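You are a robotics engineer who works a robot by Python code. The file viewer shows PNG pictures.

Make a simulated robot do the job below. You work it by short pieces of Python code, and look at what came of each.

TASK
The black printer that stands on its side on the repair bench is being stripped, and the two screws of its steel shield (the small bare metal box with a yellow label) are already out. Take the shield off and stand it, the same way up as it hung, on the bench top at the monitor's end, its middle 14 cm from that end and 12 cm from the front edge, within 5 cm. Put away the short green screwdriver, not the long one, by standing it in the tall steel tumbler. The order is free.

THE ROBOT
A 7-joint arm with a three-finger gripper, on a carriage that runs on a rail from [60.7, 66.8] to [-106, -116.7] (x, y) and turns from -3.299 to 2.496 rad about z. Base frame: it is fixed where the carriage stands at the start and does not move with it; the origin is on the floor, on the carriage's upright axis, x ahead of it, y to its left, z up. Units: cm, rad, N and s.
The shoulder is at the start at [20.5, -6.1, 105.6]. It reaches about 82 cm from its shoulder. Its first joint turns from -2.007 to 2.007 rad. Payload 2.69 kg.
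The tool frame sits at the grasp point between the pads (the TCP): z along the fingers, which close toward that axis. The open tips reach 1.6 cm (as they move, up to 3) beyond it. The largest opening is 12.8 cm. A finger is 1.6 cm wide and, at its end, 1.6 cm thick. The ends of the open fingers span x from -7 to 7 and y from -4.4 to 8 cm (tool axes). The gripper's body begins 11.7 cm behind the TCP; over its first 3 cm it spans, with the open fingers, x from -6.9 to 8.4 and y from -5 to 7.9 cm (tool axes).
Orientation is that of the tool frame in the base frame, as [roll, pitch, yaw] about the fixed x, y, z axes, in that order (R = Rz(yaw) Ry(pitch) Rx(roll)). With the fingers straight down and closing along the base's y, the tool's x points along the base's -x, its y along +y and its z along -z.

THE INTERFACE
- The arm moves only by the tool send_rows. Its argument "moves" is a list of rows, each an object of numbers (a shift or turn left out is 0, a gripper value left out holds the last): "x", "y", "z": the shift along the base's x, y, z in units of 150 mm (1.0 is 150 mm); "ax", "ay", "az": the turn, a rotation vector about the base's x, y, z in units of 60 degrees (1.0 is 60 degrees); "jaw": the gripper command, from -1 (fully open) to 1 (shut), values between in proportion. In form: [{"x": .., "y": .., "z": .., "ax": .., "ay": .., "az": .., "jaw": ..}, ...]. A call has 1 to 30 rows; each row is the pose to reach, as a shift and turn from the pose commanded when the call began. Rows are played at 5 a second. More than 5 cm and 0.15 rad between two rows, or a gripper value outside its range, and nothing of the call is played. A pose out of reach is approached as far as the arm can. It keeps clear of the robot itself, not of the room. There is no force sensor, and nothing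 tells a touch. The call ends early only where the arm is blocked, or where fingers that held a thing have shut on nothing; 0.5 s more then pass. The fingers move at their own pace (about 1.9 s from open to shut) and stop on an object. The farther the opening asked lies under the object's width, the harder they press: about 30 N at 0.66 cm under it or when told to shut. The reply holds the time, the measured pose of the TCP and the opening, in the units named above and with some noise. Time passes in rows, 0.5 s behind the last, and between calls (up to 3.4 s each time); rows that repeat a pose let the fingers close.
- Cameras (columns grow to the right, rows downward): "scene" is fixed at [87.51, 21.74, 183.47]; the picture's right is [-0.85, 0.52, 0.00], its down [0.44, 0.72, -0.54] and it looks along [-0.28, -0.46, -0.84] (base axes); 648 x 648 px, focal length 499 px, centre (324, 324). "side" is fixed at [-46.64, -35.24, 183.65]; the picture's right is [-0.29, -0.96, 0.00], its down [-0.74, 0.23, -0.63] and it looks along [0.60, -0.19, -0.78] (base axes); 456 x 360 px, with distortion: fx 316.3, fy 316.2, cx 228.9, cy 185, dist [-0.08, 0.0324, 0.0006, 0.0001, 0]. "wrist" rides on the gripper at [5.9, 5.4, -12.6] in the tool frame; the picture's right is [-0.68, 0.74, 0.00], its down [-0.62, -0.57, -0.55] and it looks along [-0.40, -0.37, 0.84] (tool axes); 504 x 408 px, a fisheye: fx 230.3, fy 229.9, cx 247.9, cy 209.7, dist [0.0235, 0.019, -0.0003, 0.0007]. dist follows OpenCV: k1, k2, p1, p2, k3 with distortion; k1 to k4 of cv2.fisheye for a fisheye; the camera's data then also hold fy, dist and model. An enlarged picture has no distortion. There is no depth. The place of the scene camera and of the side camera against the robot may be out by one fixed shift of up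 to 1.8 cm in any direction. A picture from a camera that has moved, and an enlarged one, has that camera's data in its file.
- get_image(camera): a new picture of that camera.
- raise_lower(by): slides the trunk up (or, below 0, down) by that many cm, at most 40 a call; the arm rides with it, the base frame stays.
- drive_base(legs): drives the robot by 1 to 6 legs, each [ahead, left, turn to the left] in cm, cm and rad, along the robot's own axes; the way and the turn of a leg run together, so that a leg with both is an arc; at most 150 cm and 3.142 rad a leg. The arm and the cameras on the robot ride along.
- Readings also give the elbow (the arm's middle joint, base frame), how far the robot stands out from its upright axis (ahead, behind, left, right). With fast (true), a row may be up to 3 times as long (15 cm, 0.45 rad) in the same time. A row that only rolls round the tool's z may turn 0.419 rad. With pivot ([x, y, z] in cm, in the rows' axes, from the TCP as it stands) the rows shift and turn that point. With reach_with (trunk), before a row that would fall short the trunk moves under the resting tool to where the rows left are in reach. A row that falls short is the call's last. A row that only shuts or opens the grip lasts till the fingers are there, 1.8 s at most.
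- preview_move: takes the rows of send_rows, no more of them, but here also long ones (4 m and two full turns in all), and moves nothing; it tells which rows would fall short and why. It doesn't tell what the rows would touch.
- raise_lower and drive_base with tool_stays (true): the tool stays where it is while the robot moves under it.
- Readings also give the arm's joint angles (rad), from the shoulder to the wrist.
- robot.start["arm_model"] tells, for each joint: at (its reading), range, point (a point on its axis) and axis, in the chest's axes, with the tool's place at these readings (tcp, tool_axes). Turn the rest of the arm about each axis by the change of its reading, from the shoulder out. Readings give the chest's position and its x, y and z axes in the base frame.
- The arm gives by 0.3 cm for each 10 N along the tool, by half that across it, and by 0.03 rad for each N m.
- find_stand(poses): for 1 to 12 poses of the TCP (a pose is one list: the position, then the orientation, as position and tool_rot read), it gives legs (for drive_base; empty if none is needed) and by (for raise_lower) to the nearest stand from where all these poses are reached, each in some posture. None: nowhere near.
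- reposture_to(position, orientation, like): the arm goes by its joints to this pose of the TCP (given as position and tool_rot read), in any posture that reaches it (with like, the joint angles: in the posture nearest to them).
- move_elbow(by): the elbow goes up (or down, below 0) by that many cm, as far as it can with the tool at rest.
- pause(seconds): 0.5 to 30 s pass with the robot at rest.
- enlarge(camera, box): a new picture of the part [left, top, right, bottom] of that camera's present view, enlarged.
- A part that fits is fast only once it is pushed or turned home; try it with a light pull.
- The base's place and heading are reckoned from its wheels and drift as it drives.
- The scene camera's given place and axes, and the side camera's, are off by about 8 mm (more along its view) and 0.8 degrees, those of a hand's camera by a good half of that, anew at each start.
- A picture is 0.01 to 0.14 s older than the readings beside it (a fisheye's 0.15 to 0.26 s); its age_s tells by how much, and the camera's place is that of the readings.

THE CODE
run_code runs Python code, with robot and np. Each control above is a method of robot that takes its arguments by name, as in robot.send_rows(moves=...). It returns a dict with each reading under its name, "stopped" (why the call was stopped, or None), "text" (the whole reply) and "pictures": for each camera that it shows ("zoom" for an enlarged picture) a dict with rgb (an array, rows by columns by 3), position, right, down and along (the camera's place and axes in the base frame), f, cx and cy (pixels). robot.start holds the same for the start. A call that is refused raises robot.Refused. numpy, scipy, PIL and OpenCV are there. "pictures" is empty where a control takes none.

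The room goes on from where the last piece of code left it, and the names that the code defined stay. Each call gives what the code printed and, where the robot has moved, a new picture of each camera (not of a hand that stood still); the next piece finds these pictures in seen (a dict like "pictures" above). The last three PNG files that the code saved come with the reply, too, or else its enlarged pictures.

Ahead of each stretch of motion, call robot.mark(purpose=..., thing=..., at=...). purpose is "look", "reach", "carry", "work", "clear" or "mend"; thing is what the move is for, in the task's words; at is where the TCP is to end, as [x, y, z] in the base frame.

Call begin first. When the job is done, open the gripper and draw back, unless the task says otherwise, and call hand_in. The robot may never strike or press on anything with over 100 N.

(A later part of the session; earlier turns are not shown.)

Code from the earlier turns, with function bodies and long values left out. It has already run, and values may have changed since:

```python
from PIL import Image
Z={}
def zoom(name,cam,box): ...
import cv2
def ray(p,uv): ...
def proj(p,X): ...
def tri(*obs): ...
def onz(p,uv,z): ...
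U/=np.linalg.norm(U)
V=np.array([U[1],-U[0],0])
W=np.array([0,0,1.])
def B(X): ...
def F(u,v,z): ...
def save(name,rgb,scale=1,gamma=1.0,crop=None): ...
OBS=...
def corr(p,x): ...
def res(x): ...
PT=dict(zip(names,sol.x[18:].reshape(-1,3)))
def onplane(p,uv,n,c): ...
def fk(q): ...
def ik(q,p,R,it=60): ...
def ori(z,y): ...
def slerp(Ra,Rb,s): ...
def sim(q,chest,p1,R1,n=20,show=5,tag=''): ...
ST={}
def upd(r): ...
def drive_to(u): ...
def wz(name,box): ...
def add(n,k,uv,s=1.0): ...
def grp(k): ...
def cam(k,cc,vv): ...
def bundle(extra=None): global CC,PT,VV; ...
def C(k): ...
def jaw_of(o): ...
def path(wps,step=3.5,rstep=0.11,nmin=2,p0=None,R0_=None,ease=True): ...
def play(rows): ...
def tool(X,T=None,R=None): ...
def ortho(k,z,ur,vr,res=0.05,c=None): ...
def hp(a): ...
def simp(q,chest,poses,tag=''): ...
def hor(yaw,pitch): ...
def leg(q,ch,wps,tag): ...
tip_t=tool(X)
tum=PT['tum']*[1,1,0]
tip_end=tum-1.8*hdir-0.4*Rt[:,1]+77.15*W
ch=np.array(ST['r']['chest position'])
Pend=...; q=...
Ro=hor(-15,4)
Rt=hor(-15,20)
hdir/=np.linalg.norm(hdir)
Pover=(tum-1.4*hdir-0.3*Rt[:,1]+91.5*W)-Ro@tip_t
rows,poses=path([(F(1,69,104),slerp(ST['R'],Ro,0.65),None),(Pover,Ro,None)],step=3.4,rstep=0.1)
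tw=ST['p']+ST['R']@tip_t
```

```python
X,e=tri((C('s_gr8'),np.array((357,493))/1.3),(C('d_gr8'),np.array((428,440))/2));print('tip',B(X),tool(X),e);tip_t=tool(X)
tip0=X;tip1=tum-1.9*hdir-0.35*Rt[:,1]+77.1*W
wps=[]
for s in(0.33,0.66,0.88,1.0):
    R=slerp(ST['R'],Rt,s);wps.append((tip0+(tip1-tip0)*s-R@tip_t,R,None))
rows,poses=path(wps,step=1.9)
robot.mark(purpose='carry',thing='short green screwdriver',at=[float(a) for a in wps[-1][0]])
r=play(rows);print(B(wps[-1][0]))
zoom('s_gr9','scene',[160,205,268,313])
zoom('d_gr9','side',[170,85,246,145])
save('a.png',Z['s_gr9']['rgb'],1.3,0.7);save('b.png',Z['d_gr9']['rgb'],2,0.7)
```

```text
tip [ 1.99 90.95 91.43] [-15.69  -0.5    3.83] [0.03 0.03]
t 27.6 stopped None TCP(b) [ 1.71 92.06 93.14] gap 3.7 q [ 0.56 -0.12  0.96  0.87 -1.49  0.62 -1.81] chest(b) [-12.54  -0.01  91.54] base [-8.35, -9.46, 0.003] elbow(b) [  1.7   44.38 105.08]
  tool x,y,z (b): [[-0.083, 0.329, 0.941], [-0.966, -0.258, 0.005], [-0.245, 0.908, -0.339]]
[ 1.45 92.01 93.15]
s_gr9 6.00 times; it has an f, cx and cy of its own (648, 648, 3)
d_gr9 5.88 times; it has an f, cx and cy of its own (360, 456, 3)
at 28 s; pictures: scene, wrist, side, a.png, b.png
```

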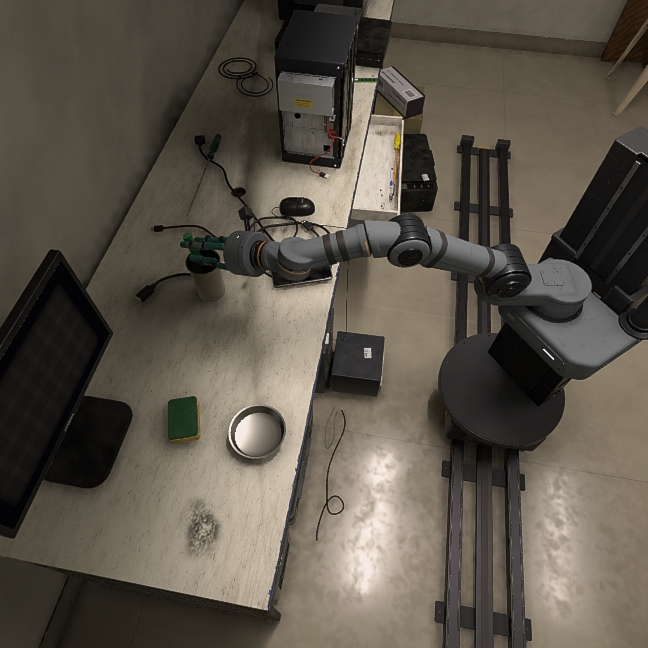

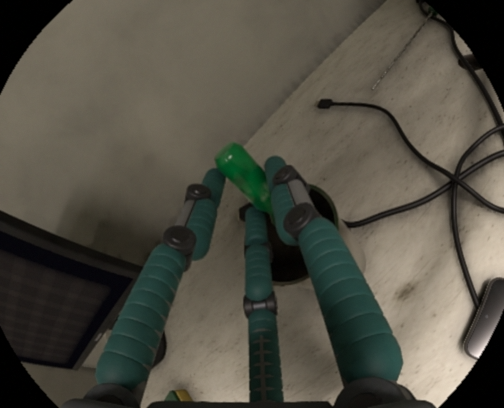

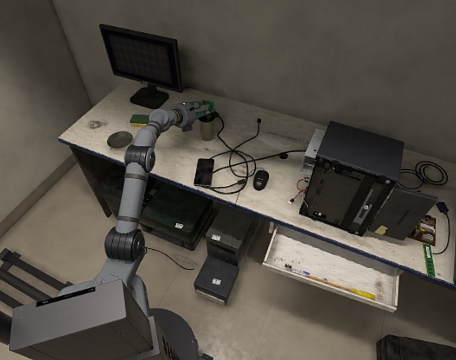

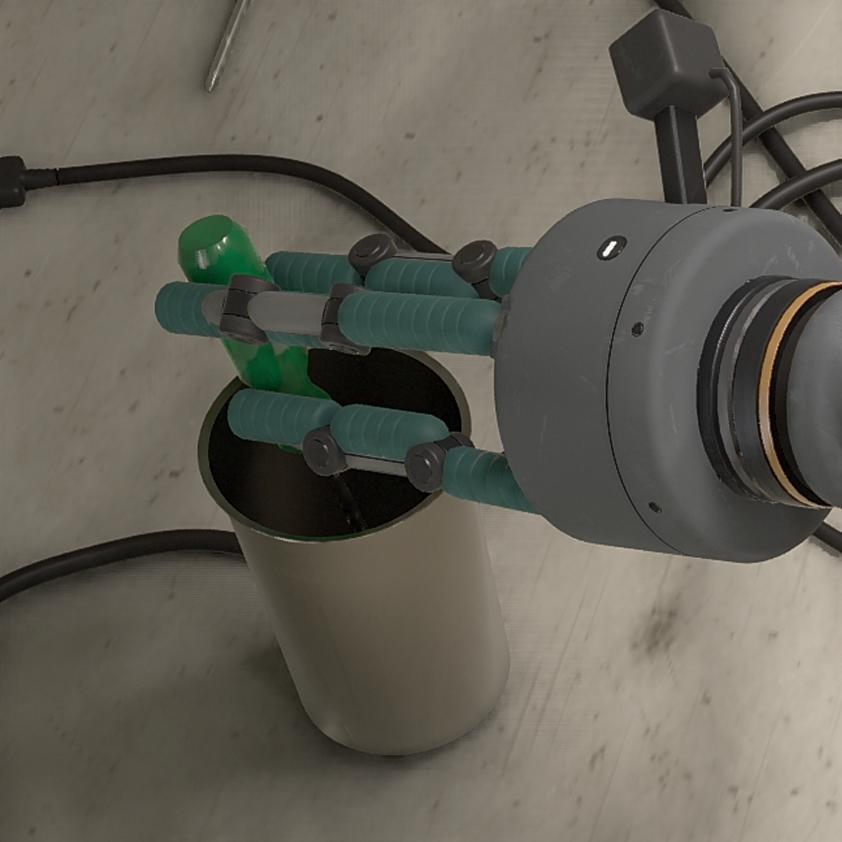

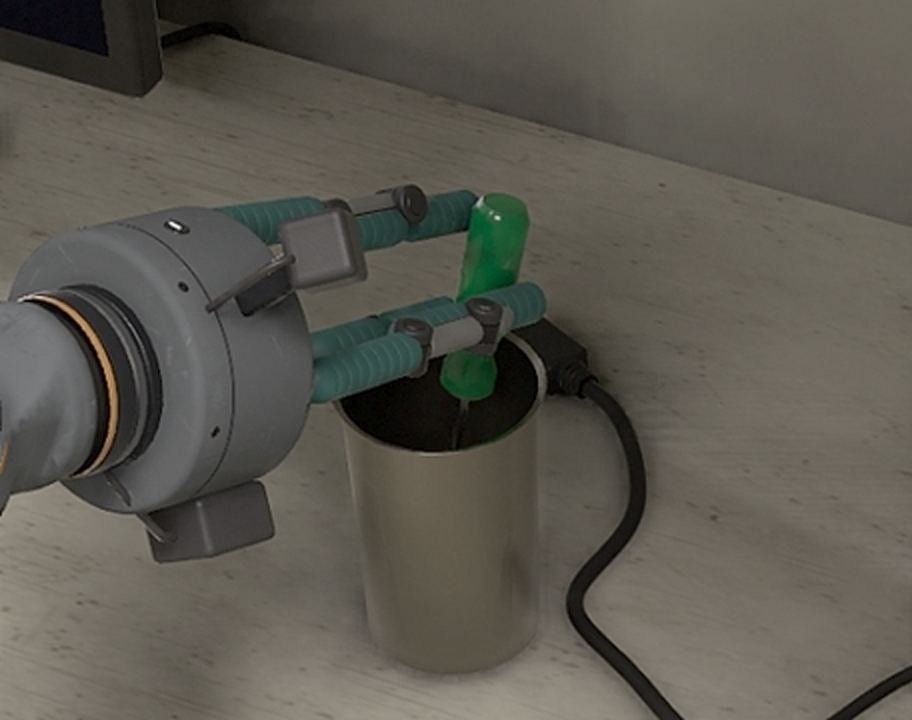

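```python
Pback=ST['p']-ST['R'][:,2]*8+0.8*W
robot.mark(purpose='clear',thing='short green screwdriver',at=[float(a) for a in Pback])
r=play([dict(jaw=jaw_of(5.1))])
zoom('s_gr10','scene',[160,205,268,313])
zoom('d_gr10','side',[170,85,246,145])
save('a.png',Z['s_gr10']['rgb'],1.0,0.7);save('b.png',Z['d_gr10']['rgb'],1.6,0.7)
Rs=hor(0,13)
for ub in(-70,-75):
    q=ST['q'];ch=np.array(ST['r']['chest position'])
    q=leg(q,ch,[(Pback,ST['R'],None),(F(-12.5-41-ub,57,106),Rs,None)],'back')
    ch=F(ub,0,91.6)
    q=leg(q,ch,[(F(-49,62,105.7),Rs,None)],'pre')
    q=leg(q,ch,[(F(-49,69.5,104),Rs,None)],'sh')
    q=leg(q,ch,[(F(-42,69,104),Rs,None)],'off')
    ch=F(24,0,91.6)
    q=leg(q,ch,[(F(59,64.5,82.5),Rs,None)],'place')
```

```text
t 28.4 stopped None TCP(b) [ 1.71 92.06 93.14] gap 5.14 q [ 0.56 -0.12  0.96  0.87 -1.48  0.62 -1.81] chest(b) [-12.54  -0.01  91.54] base [-8.34, -9.46, 0.003] elbow(b) [  1.7   44.38 105.08]
  tool x,y,z (b): [[-0.083, 0.329, 0.941], [-0.966, -0.258, 0.005], [-0.245, 0.908, -0.339]]
s_gr10 6.00 times; it has an f, cx and cy of its own (648, 648, 3)
d_gr10 5.88 times; it has an f, cx and cy of its own (360, 456, 3)
   back [ 0.33 -0.63 -0.14  2.21 -1.94  1.18 -1.44] maxstep 0.17 err 0.0001 min|q6| 0.63 lim 0.18
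   pre [ 0.58 -0.62 -0.17  2.26 -2.02  0.9  -1.29] maxstep 0.09 err 0.0000 min|q6| 0.90 lim 0.15
   sh [ 0.68 -0.58  0.08  2.06 -2.16  0.78 -1.13] maxstep 0.08 err 0.0000 min|q6| 0.78 lim 0.18
   off [ 0.53 -0.54  0.17  1.94 -2.06  0.89 -1.25] maxstep 0.05 err 0.0000 min|q6| 0.79 lim 0.40
   place [ 0.48 -0.74  0.75  2.1  -2.47  1.41 -0.66] maxstep 0.11 err 0.0000 min|q6| 0.91 lim 0.39
   back [ 0.25 -0.61 -0.01  2.08 -1.93  1.24 -1.47] maxstep 0.17 err 0.0001 min|q6| 0.63 lim 0.30
   pre [ 0.47 -0.61 -0.07  2.16 -1.99  1.   -1.34] maxstep 0.08 err 0.0000 min|q6| 1.00 lim 0.24
   sh [ 0.57 -0.55  0.15  1.97 -2.09  0.85 -1.22] maxstep 0.07 err 0.0000 min|q6| 0.85 lim 0.27
   off [ 0.42 -0.51  0.26  1.81 -1.99  0.95 -1.34] maxstep 0.05 err 0.0000 min|q6| 0.86 lim 0.48
   place [ 0.48 -0.74  0.75  2.1  -2.48  1.41 -0.66] maxstep 0.12 err 0.0000 min|q6| 0.97 lim 0.39
at 28 s; pictures: scene, wrist, side, a.png, b.png
```

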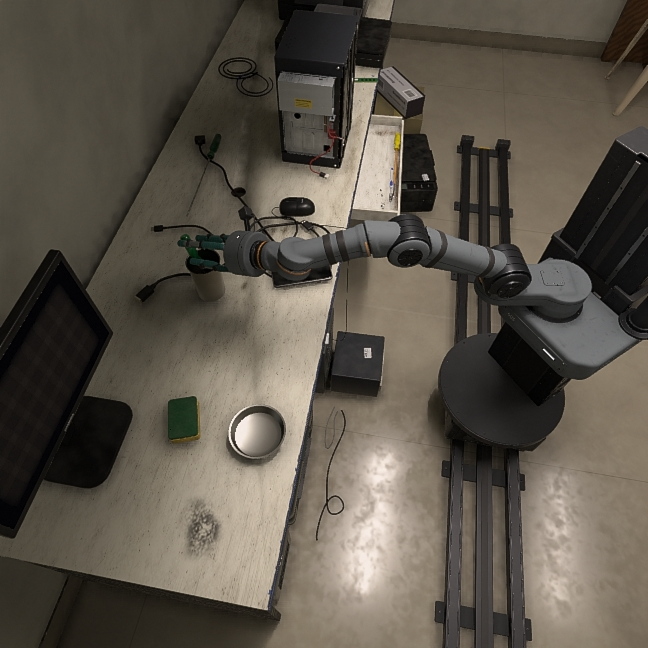

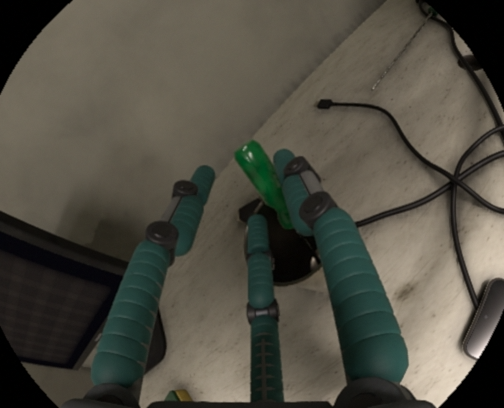

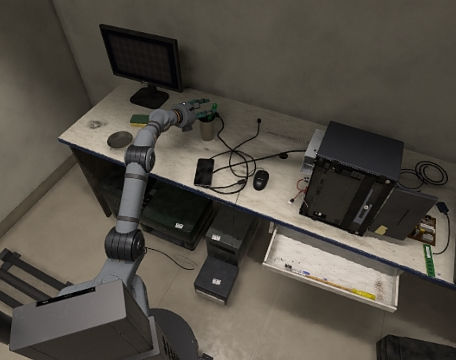

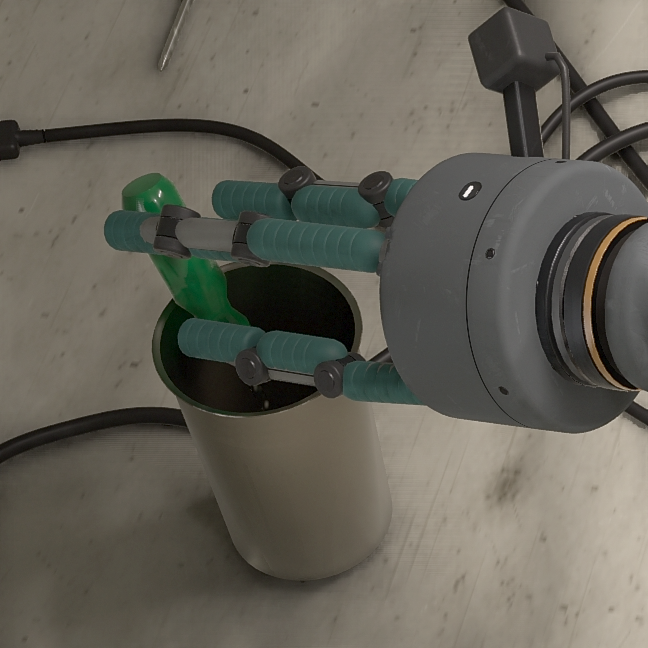

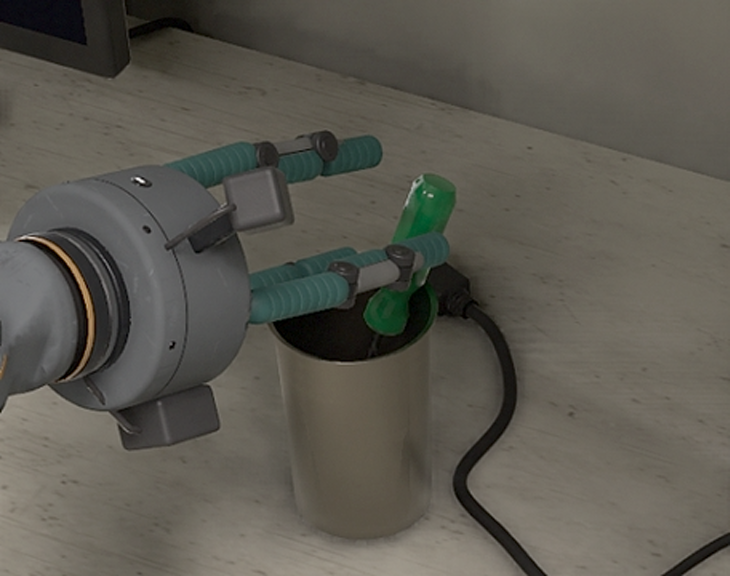

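```python
Pw=F(17,56,106)
robot.mark(purpose='clear',thing='short green screwdriver',at=[float(a) for a in Pw])
rows,poses=path([(ST['p']-ST['R'][:,2]*3+0.5*W,ST['R'],None),(Pback,ST['R'],None),(Pw,Rs,jaw_of(2.7))],step=3.6)
pv=robot.preview_move(moves=rows);print(pv['text'])
if 'every row' in pv['text']:
    r=play(rows)
    zoom('s_tu2','scene',[160,215,255,310])
    zoom('d_tu2','side',[176,90,246,150])
```

```text
every row is in reach
t 31.7 stopped None TCP(b) [ 17.03  56.03 105.98] gap 2.87 q [ 0.35 -0.73 -0.13  2.2  -1.93  1.25 -1.46] chest(b) [-12.54  -0.01  91.57] base [-8.35, -9.46, 0.003] elbow(b) [ -2.84  18.9  120.16]
  tool x,y,z (b): [[-0.001, 0.226, 0.974], [-1.0, -0.003, -0.001], [-0.003, 0.974, -0.226]]
s_tu2 6.82 times; it has an f, cx and cy of its own (648, 648, 3)
d_tu2 5.91 times; it has an f, cx and cy of its own (360, 456, 3)
at 32 s; pictures: scene, wrist, side, 084_zoom.png, 085_zoom.png
```

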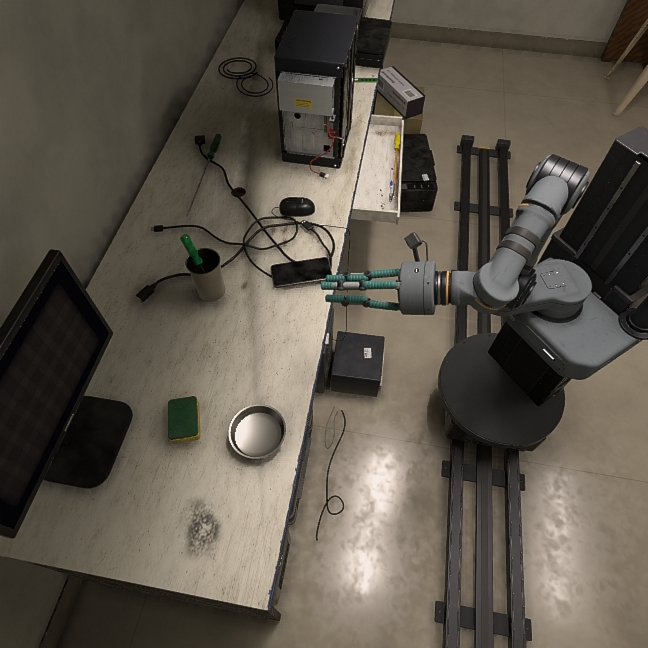

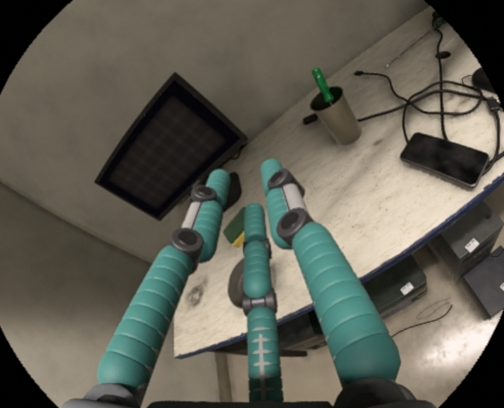

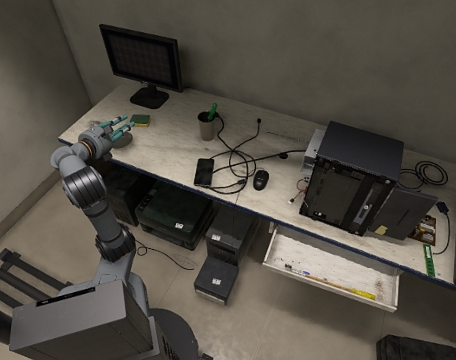

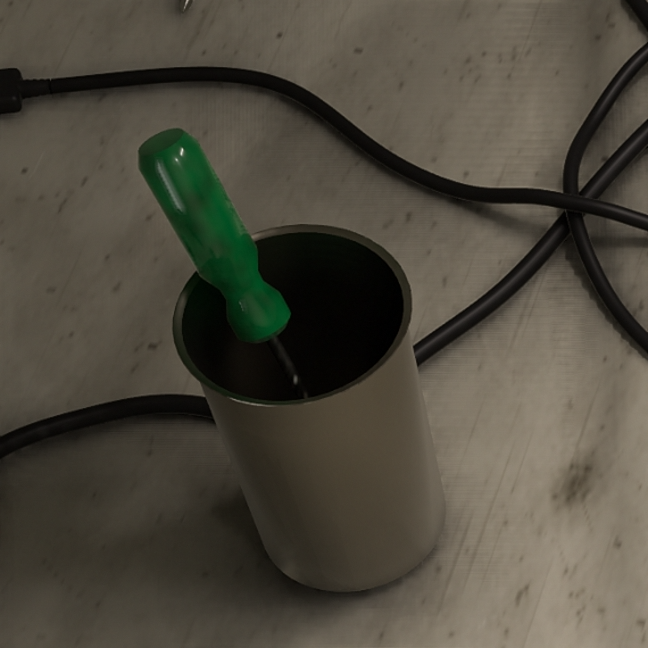

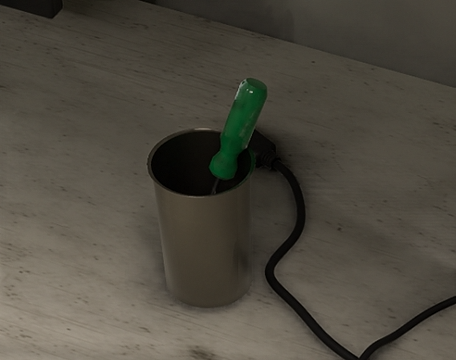

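```python
robot.mark(purpose='reach',thing='steel shield',at=[float(a) for a in F(-49,69.5,104)])
r=drive_to(-72)
print(proj(robot.get_image(camera='wrist')['pictures']['wrist'],[PT[k] for k in('sh_tf','sh_bf','sh_tb','sh_bb','sh_tf_in','sh_bf_in')]))
```

```text
t 35.1 stopped None TCP(b) [-41.78  55.82 105.93] gap 2.87 q [ 0.35 -0.73 -0.13  2.2  -1.93  1.25 -1.47] chest(b) [-71.59   0.04  91.69] base [-48.02, -52.96, 0.004] elbow(b) [-62.    18.59 120.66]
  tool x,y,z (b): [[0.0, 0.228, 0.974], [-1.0, 0.002, -0.0], [0.002, 0.974, -0.228]]
[[279.67  80.15]
 [322.04 135.07]
 [253.91  61.9 ]
 [286.8   99.27]
 [305.93  58.38]
 [344.95 118.9 ]]
at 35 s; pictures: scene, wrist, side
```

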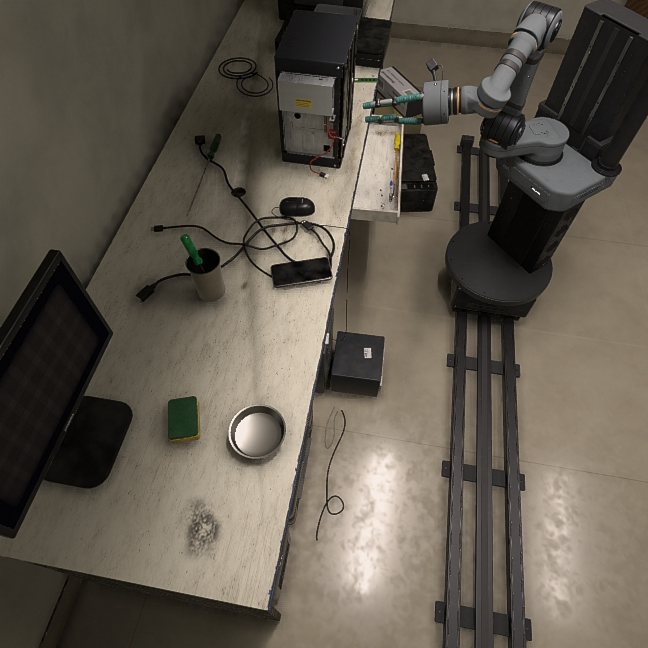

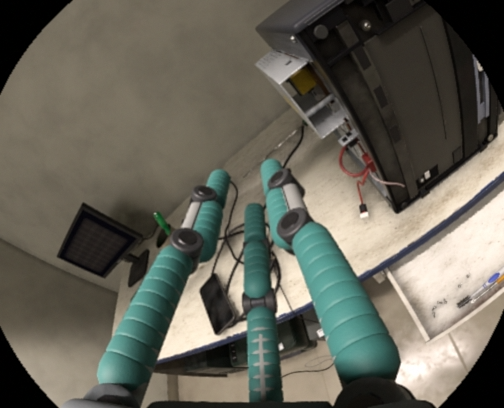

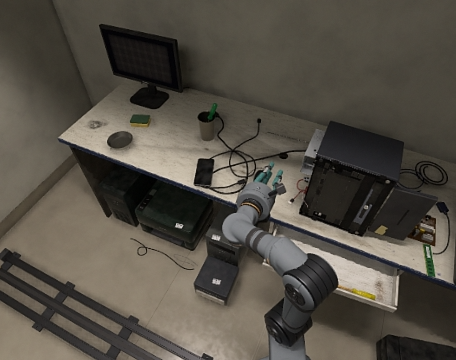

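```python
wz('w11_sh',[248,40,362,150])
wz('w11_lo',[300,85,365,150])
wz('w11_up',[255,40,325,105])
def upright(k,size=900,gamma=0.7,c=None,fs=1.0):
    q=c or C(k);h,w=Z[k]['rgb'].shape[:2]
    o,a=ray(q,(w/2,h/2));rt=np.cross(a,W);rt/=np.linalg.norm(rt);dn=np.cross(a,rt)
    _,e=ray(q,(w,h/2));f=size/2/np.tan(np.arccos(e@a))*fs
    xx,yy=np.meshgrid(np.arange(size)-size/2,np.arange(size)-size/2)
    D=xx[...,None]*rt+yy[...,None]*dn+f*a;ww=D@q['along']
    im=cv2.remap(np.asarray(Z[k]['rgb']),(q['f']*(D@q['right'])/ww+q['cx']).astype(np.float32),(q['f']*(D@q['down'])/ww+q['cy']).astype(np.float32),cv2.INTER_CUBIC)
    return dict(rgb=im,position=o,right=rt,down=dn,along=a,f=f,cx=size/2,cy=size/2)
UP={}
for k,n in(('w11_sh','a.png'),('w11_lo','b.png'),('w11_up','c.png')):
    UP[k]=upright(k,fs=0.9);save(n,UP[k]['rgb'],1,0.7)
```

```text
w11_sh 3.09 times; it has an f, cx and cy of its own (504, 504, 3)
w11_lo 5.70 times; it has an f, cx and cy of its own (504, 504, 3)
w11_up 5.00 times; it has an f, cx and cy of its own (504, 504, 3)
at 35 s; pictures: a.png, b.png, c.png
```

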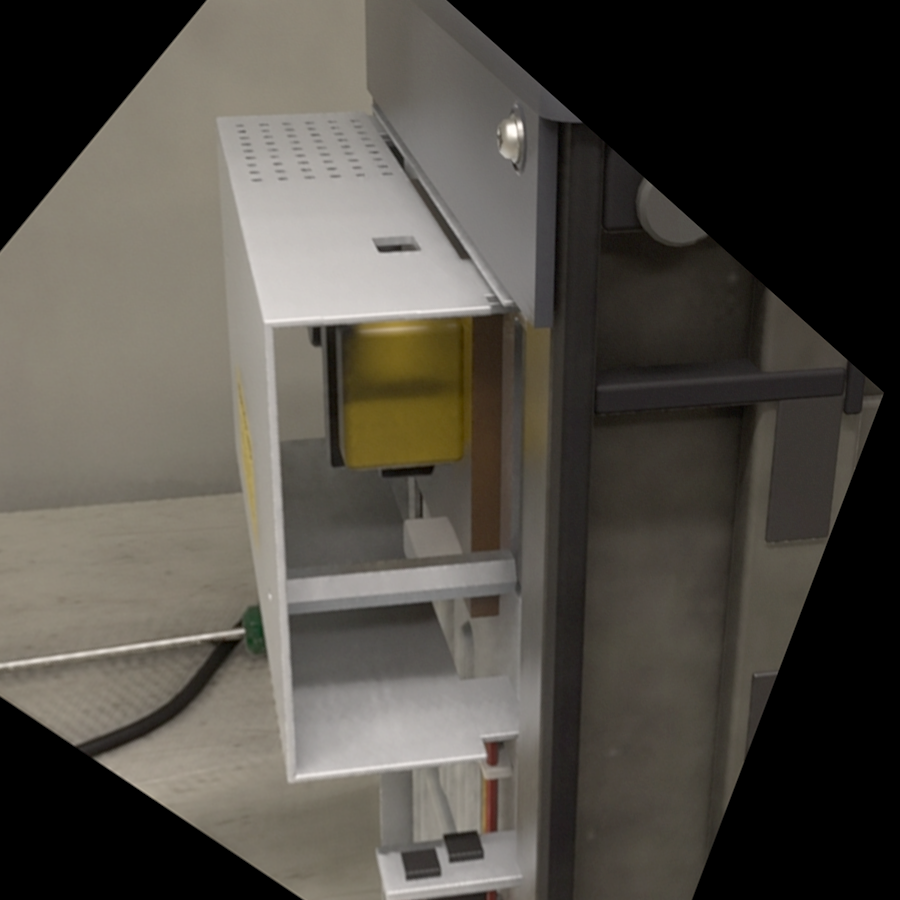

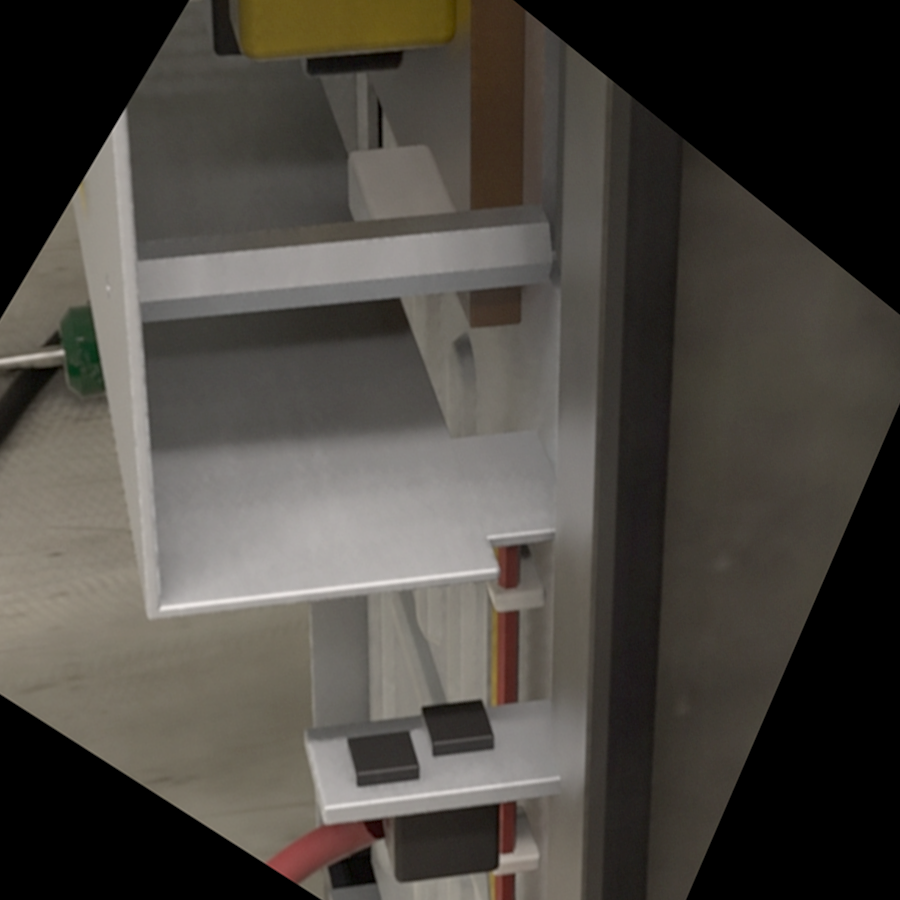

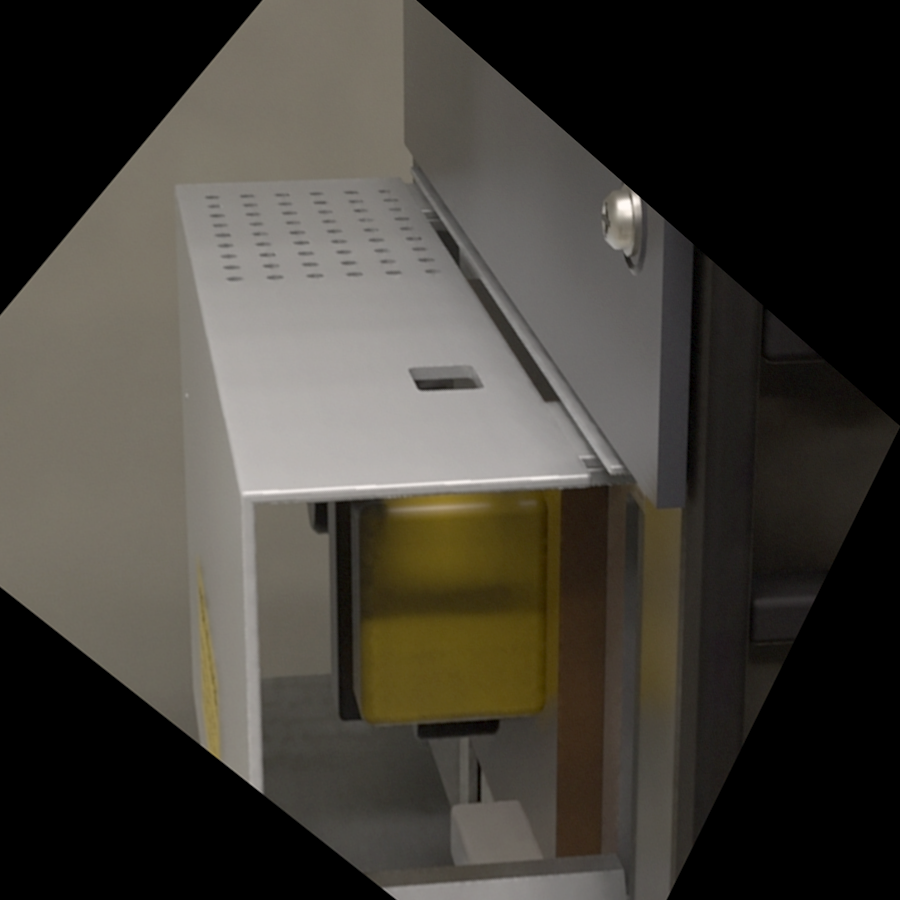

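```python
def unup(k,uv):
    o,d=ray(UP[k],uv);return tuple(proj(C(k),o+20*d)[0])
new=[('sh_tf','w11_up',(243,493)),('sh_bf','w11_lo',(147,616)),('sh_tb','w11_up',(176,185)),('sh_tf_in','w11_up',(587,476)),('sq','w11_up',(446,378))]
new=[(n,k,unup(k,uv)) for n,k,uv in new]
ex={n:(k,unup(k,uv)) for n,k,uv in[('yel','w11_up',(362,724)),('yel_top','w11_up',(360,500)),('yel_in','w11_up',(545,714)),('white','w11_lo',(350,152)),('tab0','w11_lo',(487,538)),('tab1','w11_lo',(452,438)),('tab2','w11_lo',(553,532)),('post0','w11_lo',(140,283)),('post1','w11_lo',(550,243)),('clip','w11_lo',(325,808)),('pcb','w11_lo',(472,327)),('th0','w11_up',(246,600)),('th1','w11_up',(258,600)),('black','w11_up',(340,720))]}
for n,k,uv in new:
    print(n,np.array(uv)-proj(C(k),PT[n])[0]);OBS[n].append((k,uv))
for n in('edge_spot','sdneck'): OBS.pop(n,None)
bundle()
def exo(n): return (C(ex[n][0]),ex[n][1])
X,e=tri(exo('yel'),(C('d_sh2'),(218,119)));print('yellow',B(X),e);vy=X@V
print('yellow top/in',B(onplane(*exo('yel_top'),V,vy)),B(onplane(*exo('yel_in'),V,vy)))
X,e=tri(exo('white'),(C('d_sh2'),(261,146)));print('white',B(X),e)
for n in('tab0','tab1','tab2'): print(n,B(onz(*exo(n),97.82)))
for n in('post0','post1'): print(n,B(onplane(*exo(n),V,71.15)))
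for n in('th0','th1'): print(n,B(onplane(*exo(n),V,68.57)))
```

```text
sh_tf [-18.63  42.81]
sh_bf [-17.93  38.74]
sh_tb [-8.18 29.72]
sh_tf_in [-18.75  50.13]
sq [-13.9   41.44]
cost 38.191971445338986 8.805704531757195
[[-0.19  1.15  0.51  0.01  0.44 -0.71]
 [-0.04  0.64 -0.8  -0.19 -0.18 -0.56]
 [-0.01  0.06 -0.02  0.05 -0.   -0.28]]
w [-0.2   0.09 -0.02] [-0.02 -0.02  0.02]
w1 [-0.24  0.23  0.05] [-0.02  0.02 -0.04]
w11 [-0.22  0.1   0.04] [-0.14  0.06 -0.01]
w2 [ 0.    0.01 -0.02] [-0.01  0.06 -0.07]
w3 [ 0.03 -0.01  0.01] [ 0.05 -0.03  0.01]
sh_tb [-49.24  83.51 106.44]
sh_tf [-49.12  68.44 106.42]
sh_bf [-49.12  68.45  97.6 ]
sh_bb [-49.32  83.56  97.53]
hole_f [-49.08  71.04 100.08]
hole_b [-49.38  81.61 103.47]
sq [-51.82  72.1  106.46]
sh_tf_in [-52.73  68.39 106.44]
sh_bf_in [-52.72  68.6   97.3 ]
tum [ 1.61 92.09 88.63]
ltip [-23.74 107.66  76.15]
grom [-36.93  95.35  76.05]
spot [-1.82 84.   76.17]
plug [-17.42 114.14  76.61]
dish [38.37 70.09 78.01]
sponge [38.37 87.12 78.72]
sdtip [-71.53  51.07  63.27]
blue [-71.41  49.5   63.78]
prscrew [-52.79  67.58  77.55]
stain [59.43 75.67 76.15]
yneck [-82.09  48.88  64.25]
prs2 [-59.57  66.23 106.62]
waist [-84.23  53.83  64.34]
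yellow [-50.88  72.73 101.71] [0.03 0.03]
yellow top/in [-50.86  72.73 104.75] [-53.23  72.73 101.69]
white [-52.26  74.17  99.75] [0.01 0.01]
tab0 [-52.76  68.8   97.82]
tab1 [-52.79  70.79  97.82]
tab2 [-53.47  68.78  97.82]
post0 [-49.48  71.15  99.97]
post1 [-53.95  71.15  99.97]
th0 [-49.12  68.57 105.19]
th1 [-49.25  68.57 105.18]
at 35 s; pictures: none, as the robot has not moved
```

```python
print(Z['w11_up']['f'])
zoom('s_gr11','scene',[345,70,425,150])
zoom('d_gr11','side',[235,150,295,200])
wz('w11_f',[190,145,310,260])
def tips(o,zt):
    rc=o/2+0.8
    return np.array([ST['p']+ST['R']@[rc*np.cos(a),rc*np.sin(a),zt] for a in np.radians([90,-30,210])])
def overlay(k,pts,name,s=1.5,gamma=0.8,c=None,rad=3):
    a=(255*(np.asarray(Z[k]['rgb'])/255.)**gamma).astype(np.uint8);a=cv2.resize(a,None,fx=s,fy=s,interpolation=cv2.INTER_CUBIC)
    uv=(proj(c or C(k),pts)+0.5)*s-0.5
    for u in uv: cv2.circle(a,(int(round(u[0])),int(round(u[1]))),rad,(255,0,0),-1)
    Image.fromarray(a).save(name);return uv
def rings(o,zt,off=0):
    t=np.linspace(0,2*np.pi,16,endpoint=False)
    return np.vstack([c+off+0.78*(np.outer(np.cos(t),ST['R'][:,0])+np.outer(np.sin(t),ST['R'][:,1])) for c in tips(o,zt)])
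for k,n,s in(('s_gr11','a.png',1.3),('d_gr11','b.png',2),('w11_f','c.png',1.6)): overlay(k,rings(2.87,2.6),n,s,rad=2)
```

```text
1152.1
s_gr11 8.10 times; it has an f, cx and cy of its own (648, 648, 3)
d_gr11 7.16 times; it has an f, cx and cy of its own (360, 456, 3)
w11_f 4.01 times; it has an f, cx and cy of its own (504, 504, 3)
at 35 s; pictures: a.png, b.png, c.png
```

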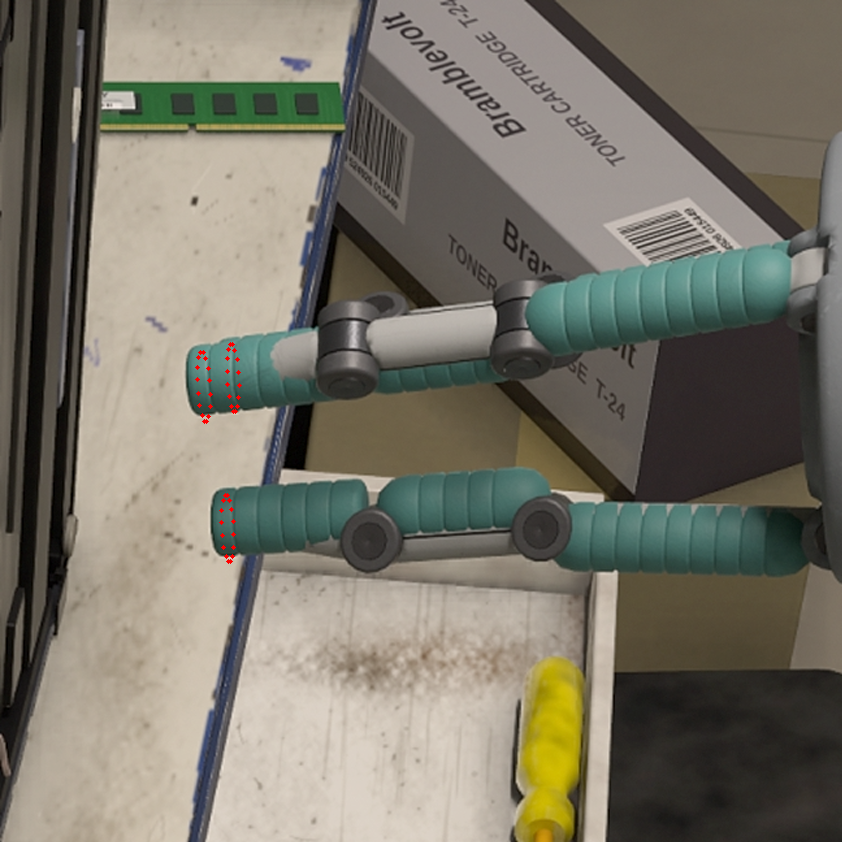

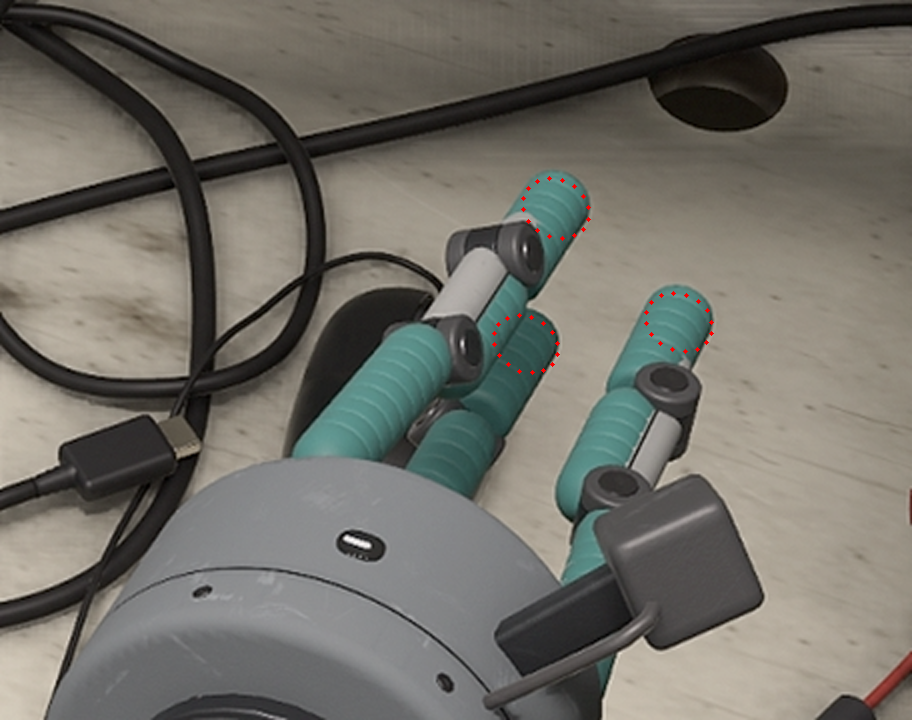

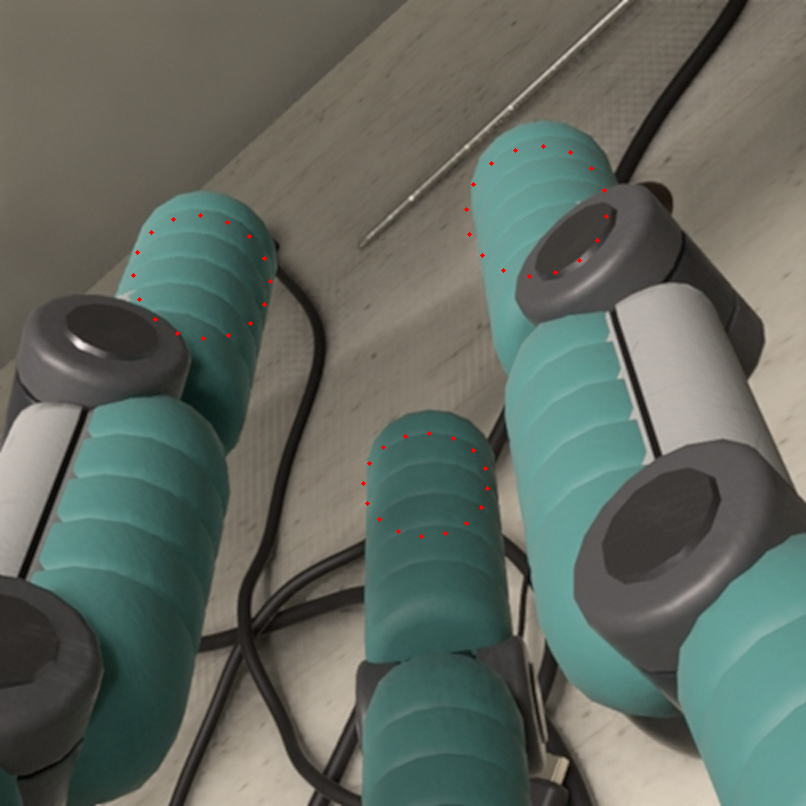

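```python
Psh=F(-48.82,69.15,103.7)
robot.mark(purpose='reach',thing='steel shield',at=[float(a) for a in Psh])
rows,poses=path([(Psh-Rs[:,2]*7.5+0.3*U,Rs,None),(Psh-Rs[:,2]*4.3,Rs,None)],step=2.4)
pv=robot.preview_move(moves=rows);print(pv['text'])
r=play(rows)
zoom('s_gr12','scene',[300,65,390,155])
zoom('d_gr12','side',[275,140,335,195])
wz('w12_f',[190,110,340,260])
overlay('s_gr12',rings(2.87,2.75),'a.png',1.3,rad=1);overlay('d_gr12',rings(2.87,2.75),'b.png',2,rad=1)
overlay('w12_f',[PT[k] for k in('sh_tf','sh_bf','sh_tb','sh_tf_in','sq')],'c.png',1.7)
```

```text
every row is in reach
t 37.2 stopped None TCP(b) [-49.1   65.   104.66] gap 2.87 q [ 0.64 -0.67 -0.03  2.15 -2.06  0.9  -1.24] chest(b) [-71.66   0.04  91.69] base [-48.04, -52.99, 0.004] elbow(b) [-64.08  22.01 120.23]
  tool x,y,z (b): [[-0.0, 0.227, 0.974], [-1.0, 0.003, -0.001], [0.003, 0.974, -0.227]]
s_gr12 7.20 times; it has an f, cx and cy of its own (648, 648, 3)
d_gr12 6.46 times; it has an f, cx and cy of its own (360, 456, 3)
w12_f 3.04 times; it has an f, cx and cy of its own (504, 504, 3)
at 37 s; pictures: scene, wrist, side, a.png, b.png, c.png
```

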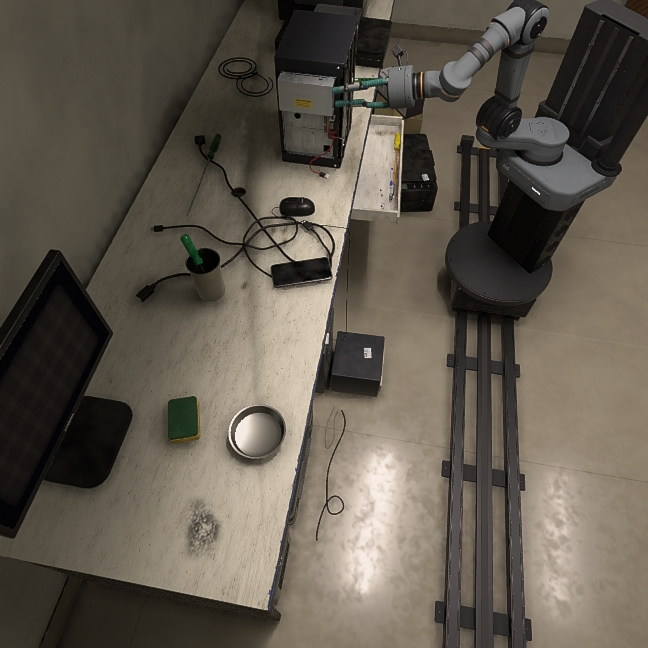

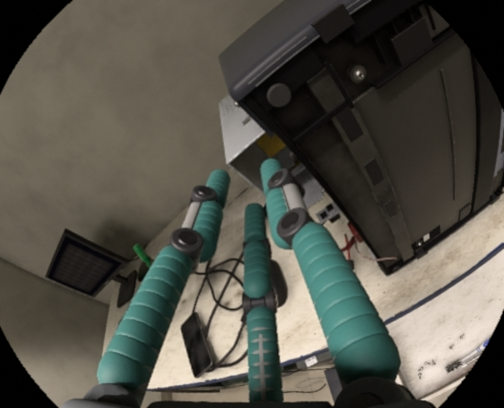

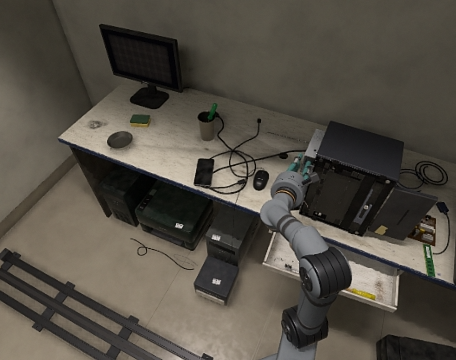

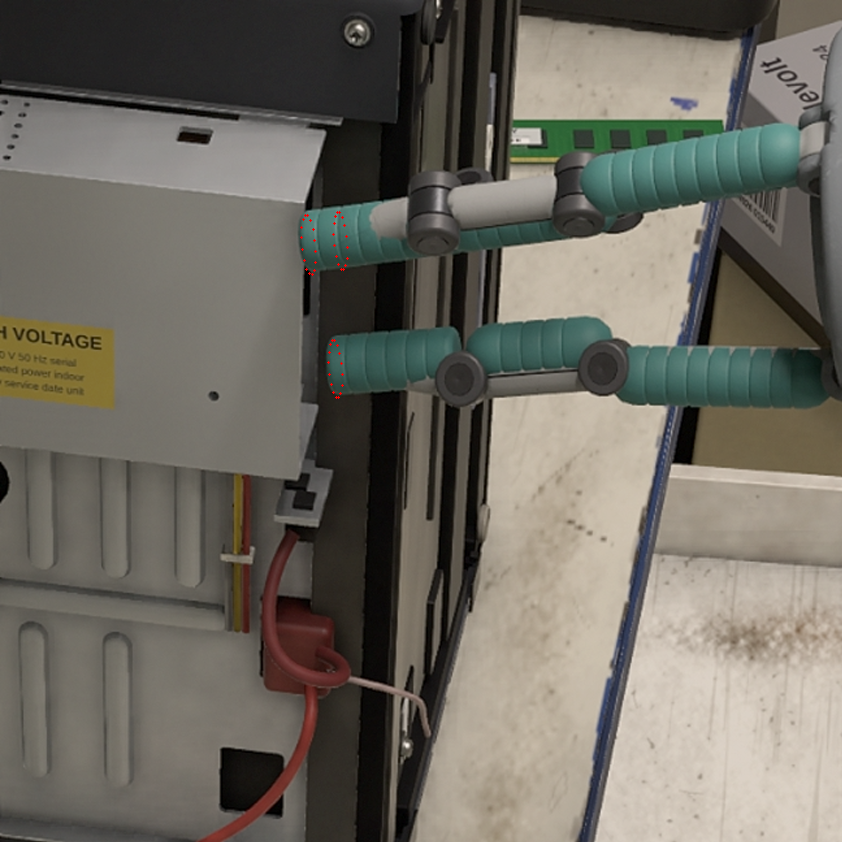

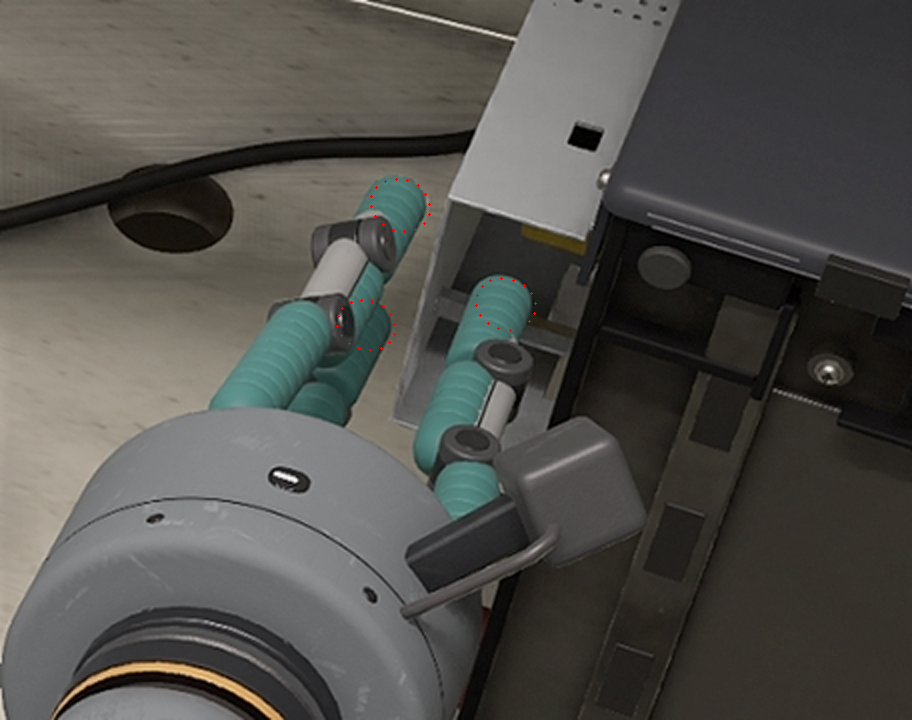

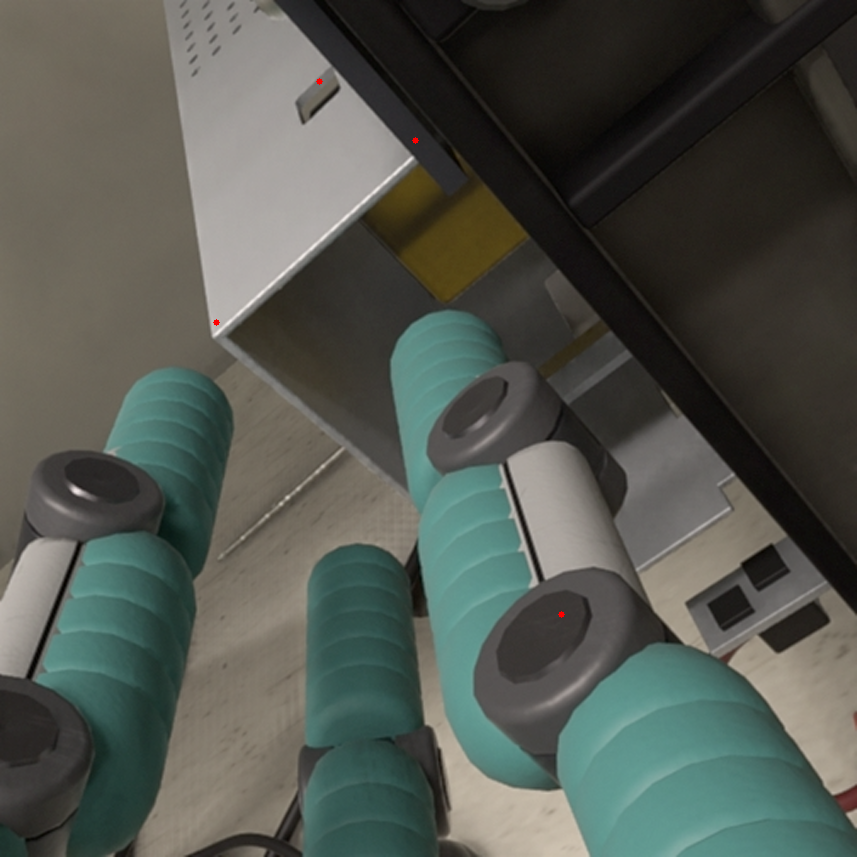

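```python
Pin=ST['p']+ST['R'][:,2]*4.25+0.15*U
rows,poses=path([(Pin,ST['R'],None)],step=1.4)
r=play(rows)
zoom('s_gr13','scene',[290,65,380,155])
zoom('d_gr13','side',[280,135,340,190])
wz('w13_f',[190,110,340,260])
overlay('s_gr13',rings(2.87,2.75),'a.png',1.3,rad=1);overlay('d_gr13',rings(2.87,2.75),'b.png',2,rad=1)
overlay('w13_f',[PT[k] for k in('sh_tf','sh_bf','sh_tb','sh_tf_in','sq')],'c.png',1.7)
```

```text
t 38.9 stopped None TCP(b) [-48.74  69.   103.74] gap 2.87 q [ 0.68 -0.63  0.11  2.03 -2.12  0.83 -1.17] chest(b) [-71.67  -0.1   91.48] base [-48.04, -52.99, 0.004] elbow(b) [-62.25  25.33 119.5 ]
  tool x,y,z (b): [[-0.0, 0.227, 0.974], [-1.0, 0.005, -0.001], [0.005, 0.974, -0.227]]
s_gr13 7.20 times; it has an f, cx and cy of its own (648, 648, 3)
d_gr13 6.45 times; it has an f, cx and cy of its own (360, 456, 3)
w13_f 3.04 times; it has an f, cx and cy of its own (504, 504, 3)
at 39 s; pictures: scene, wrist, side, a.png, b.png, c.png
```

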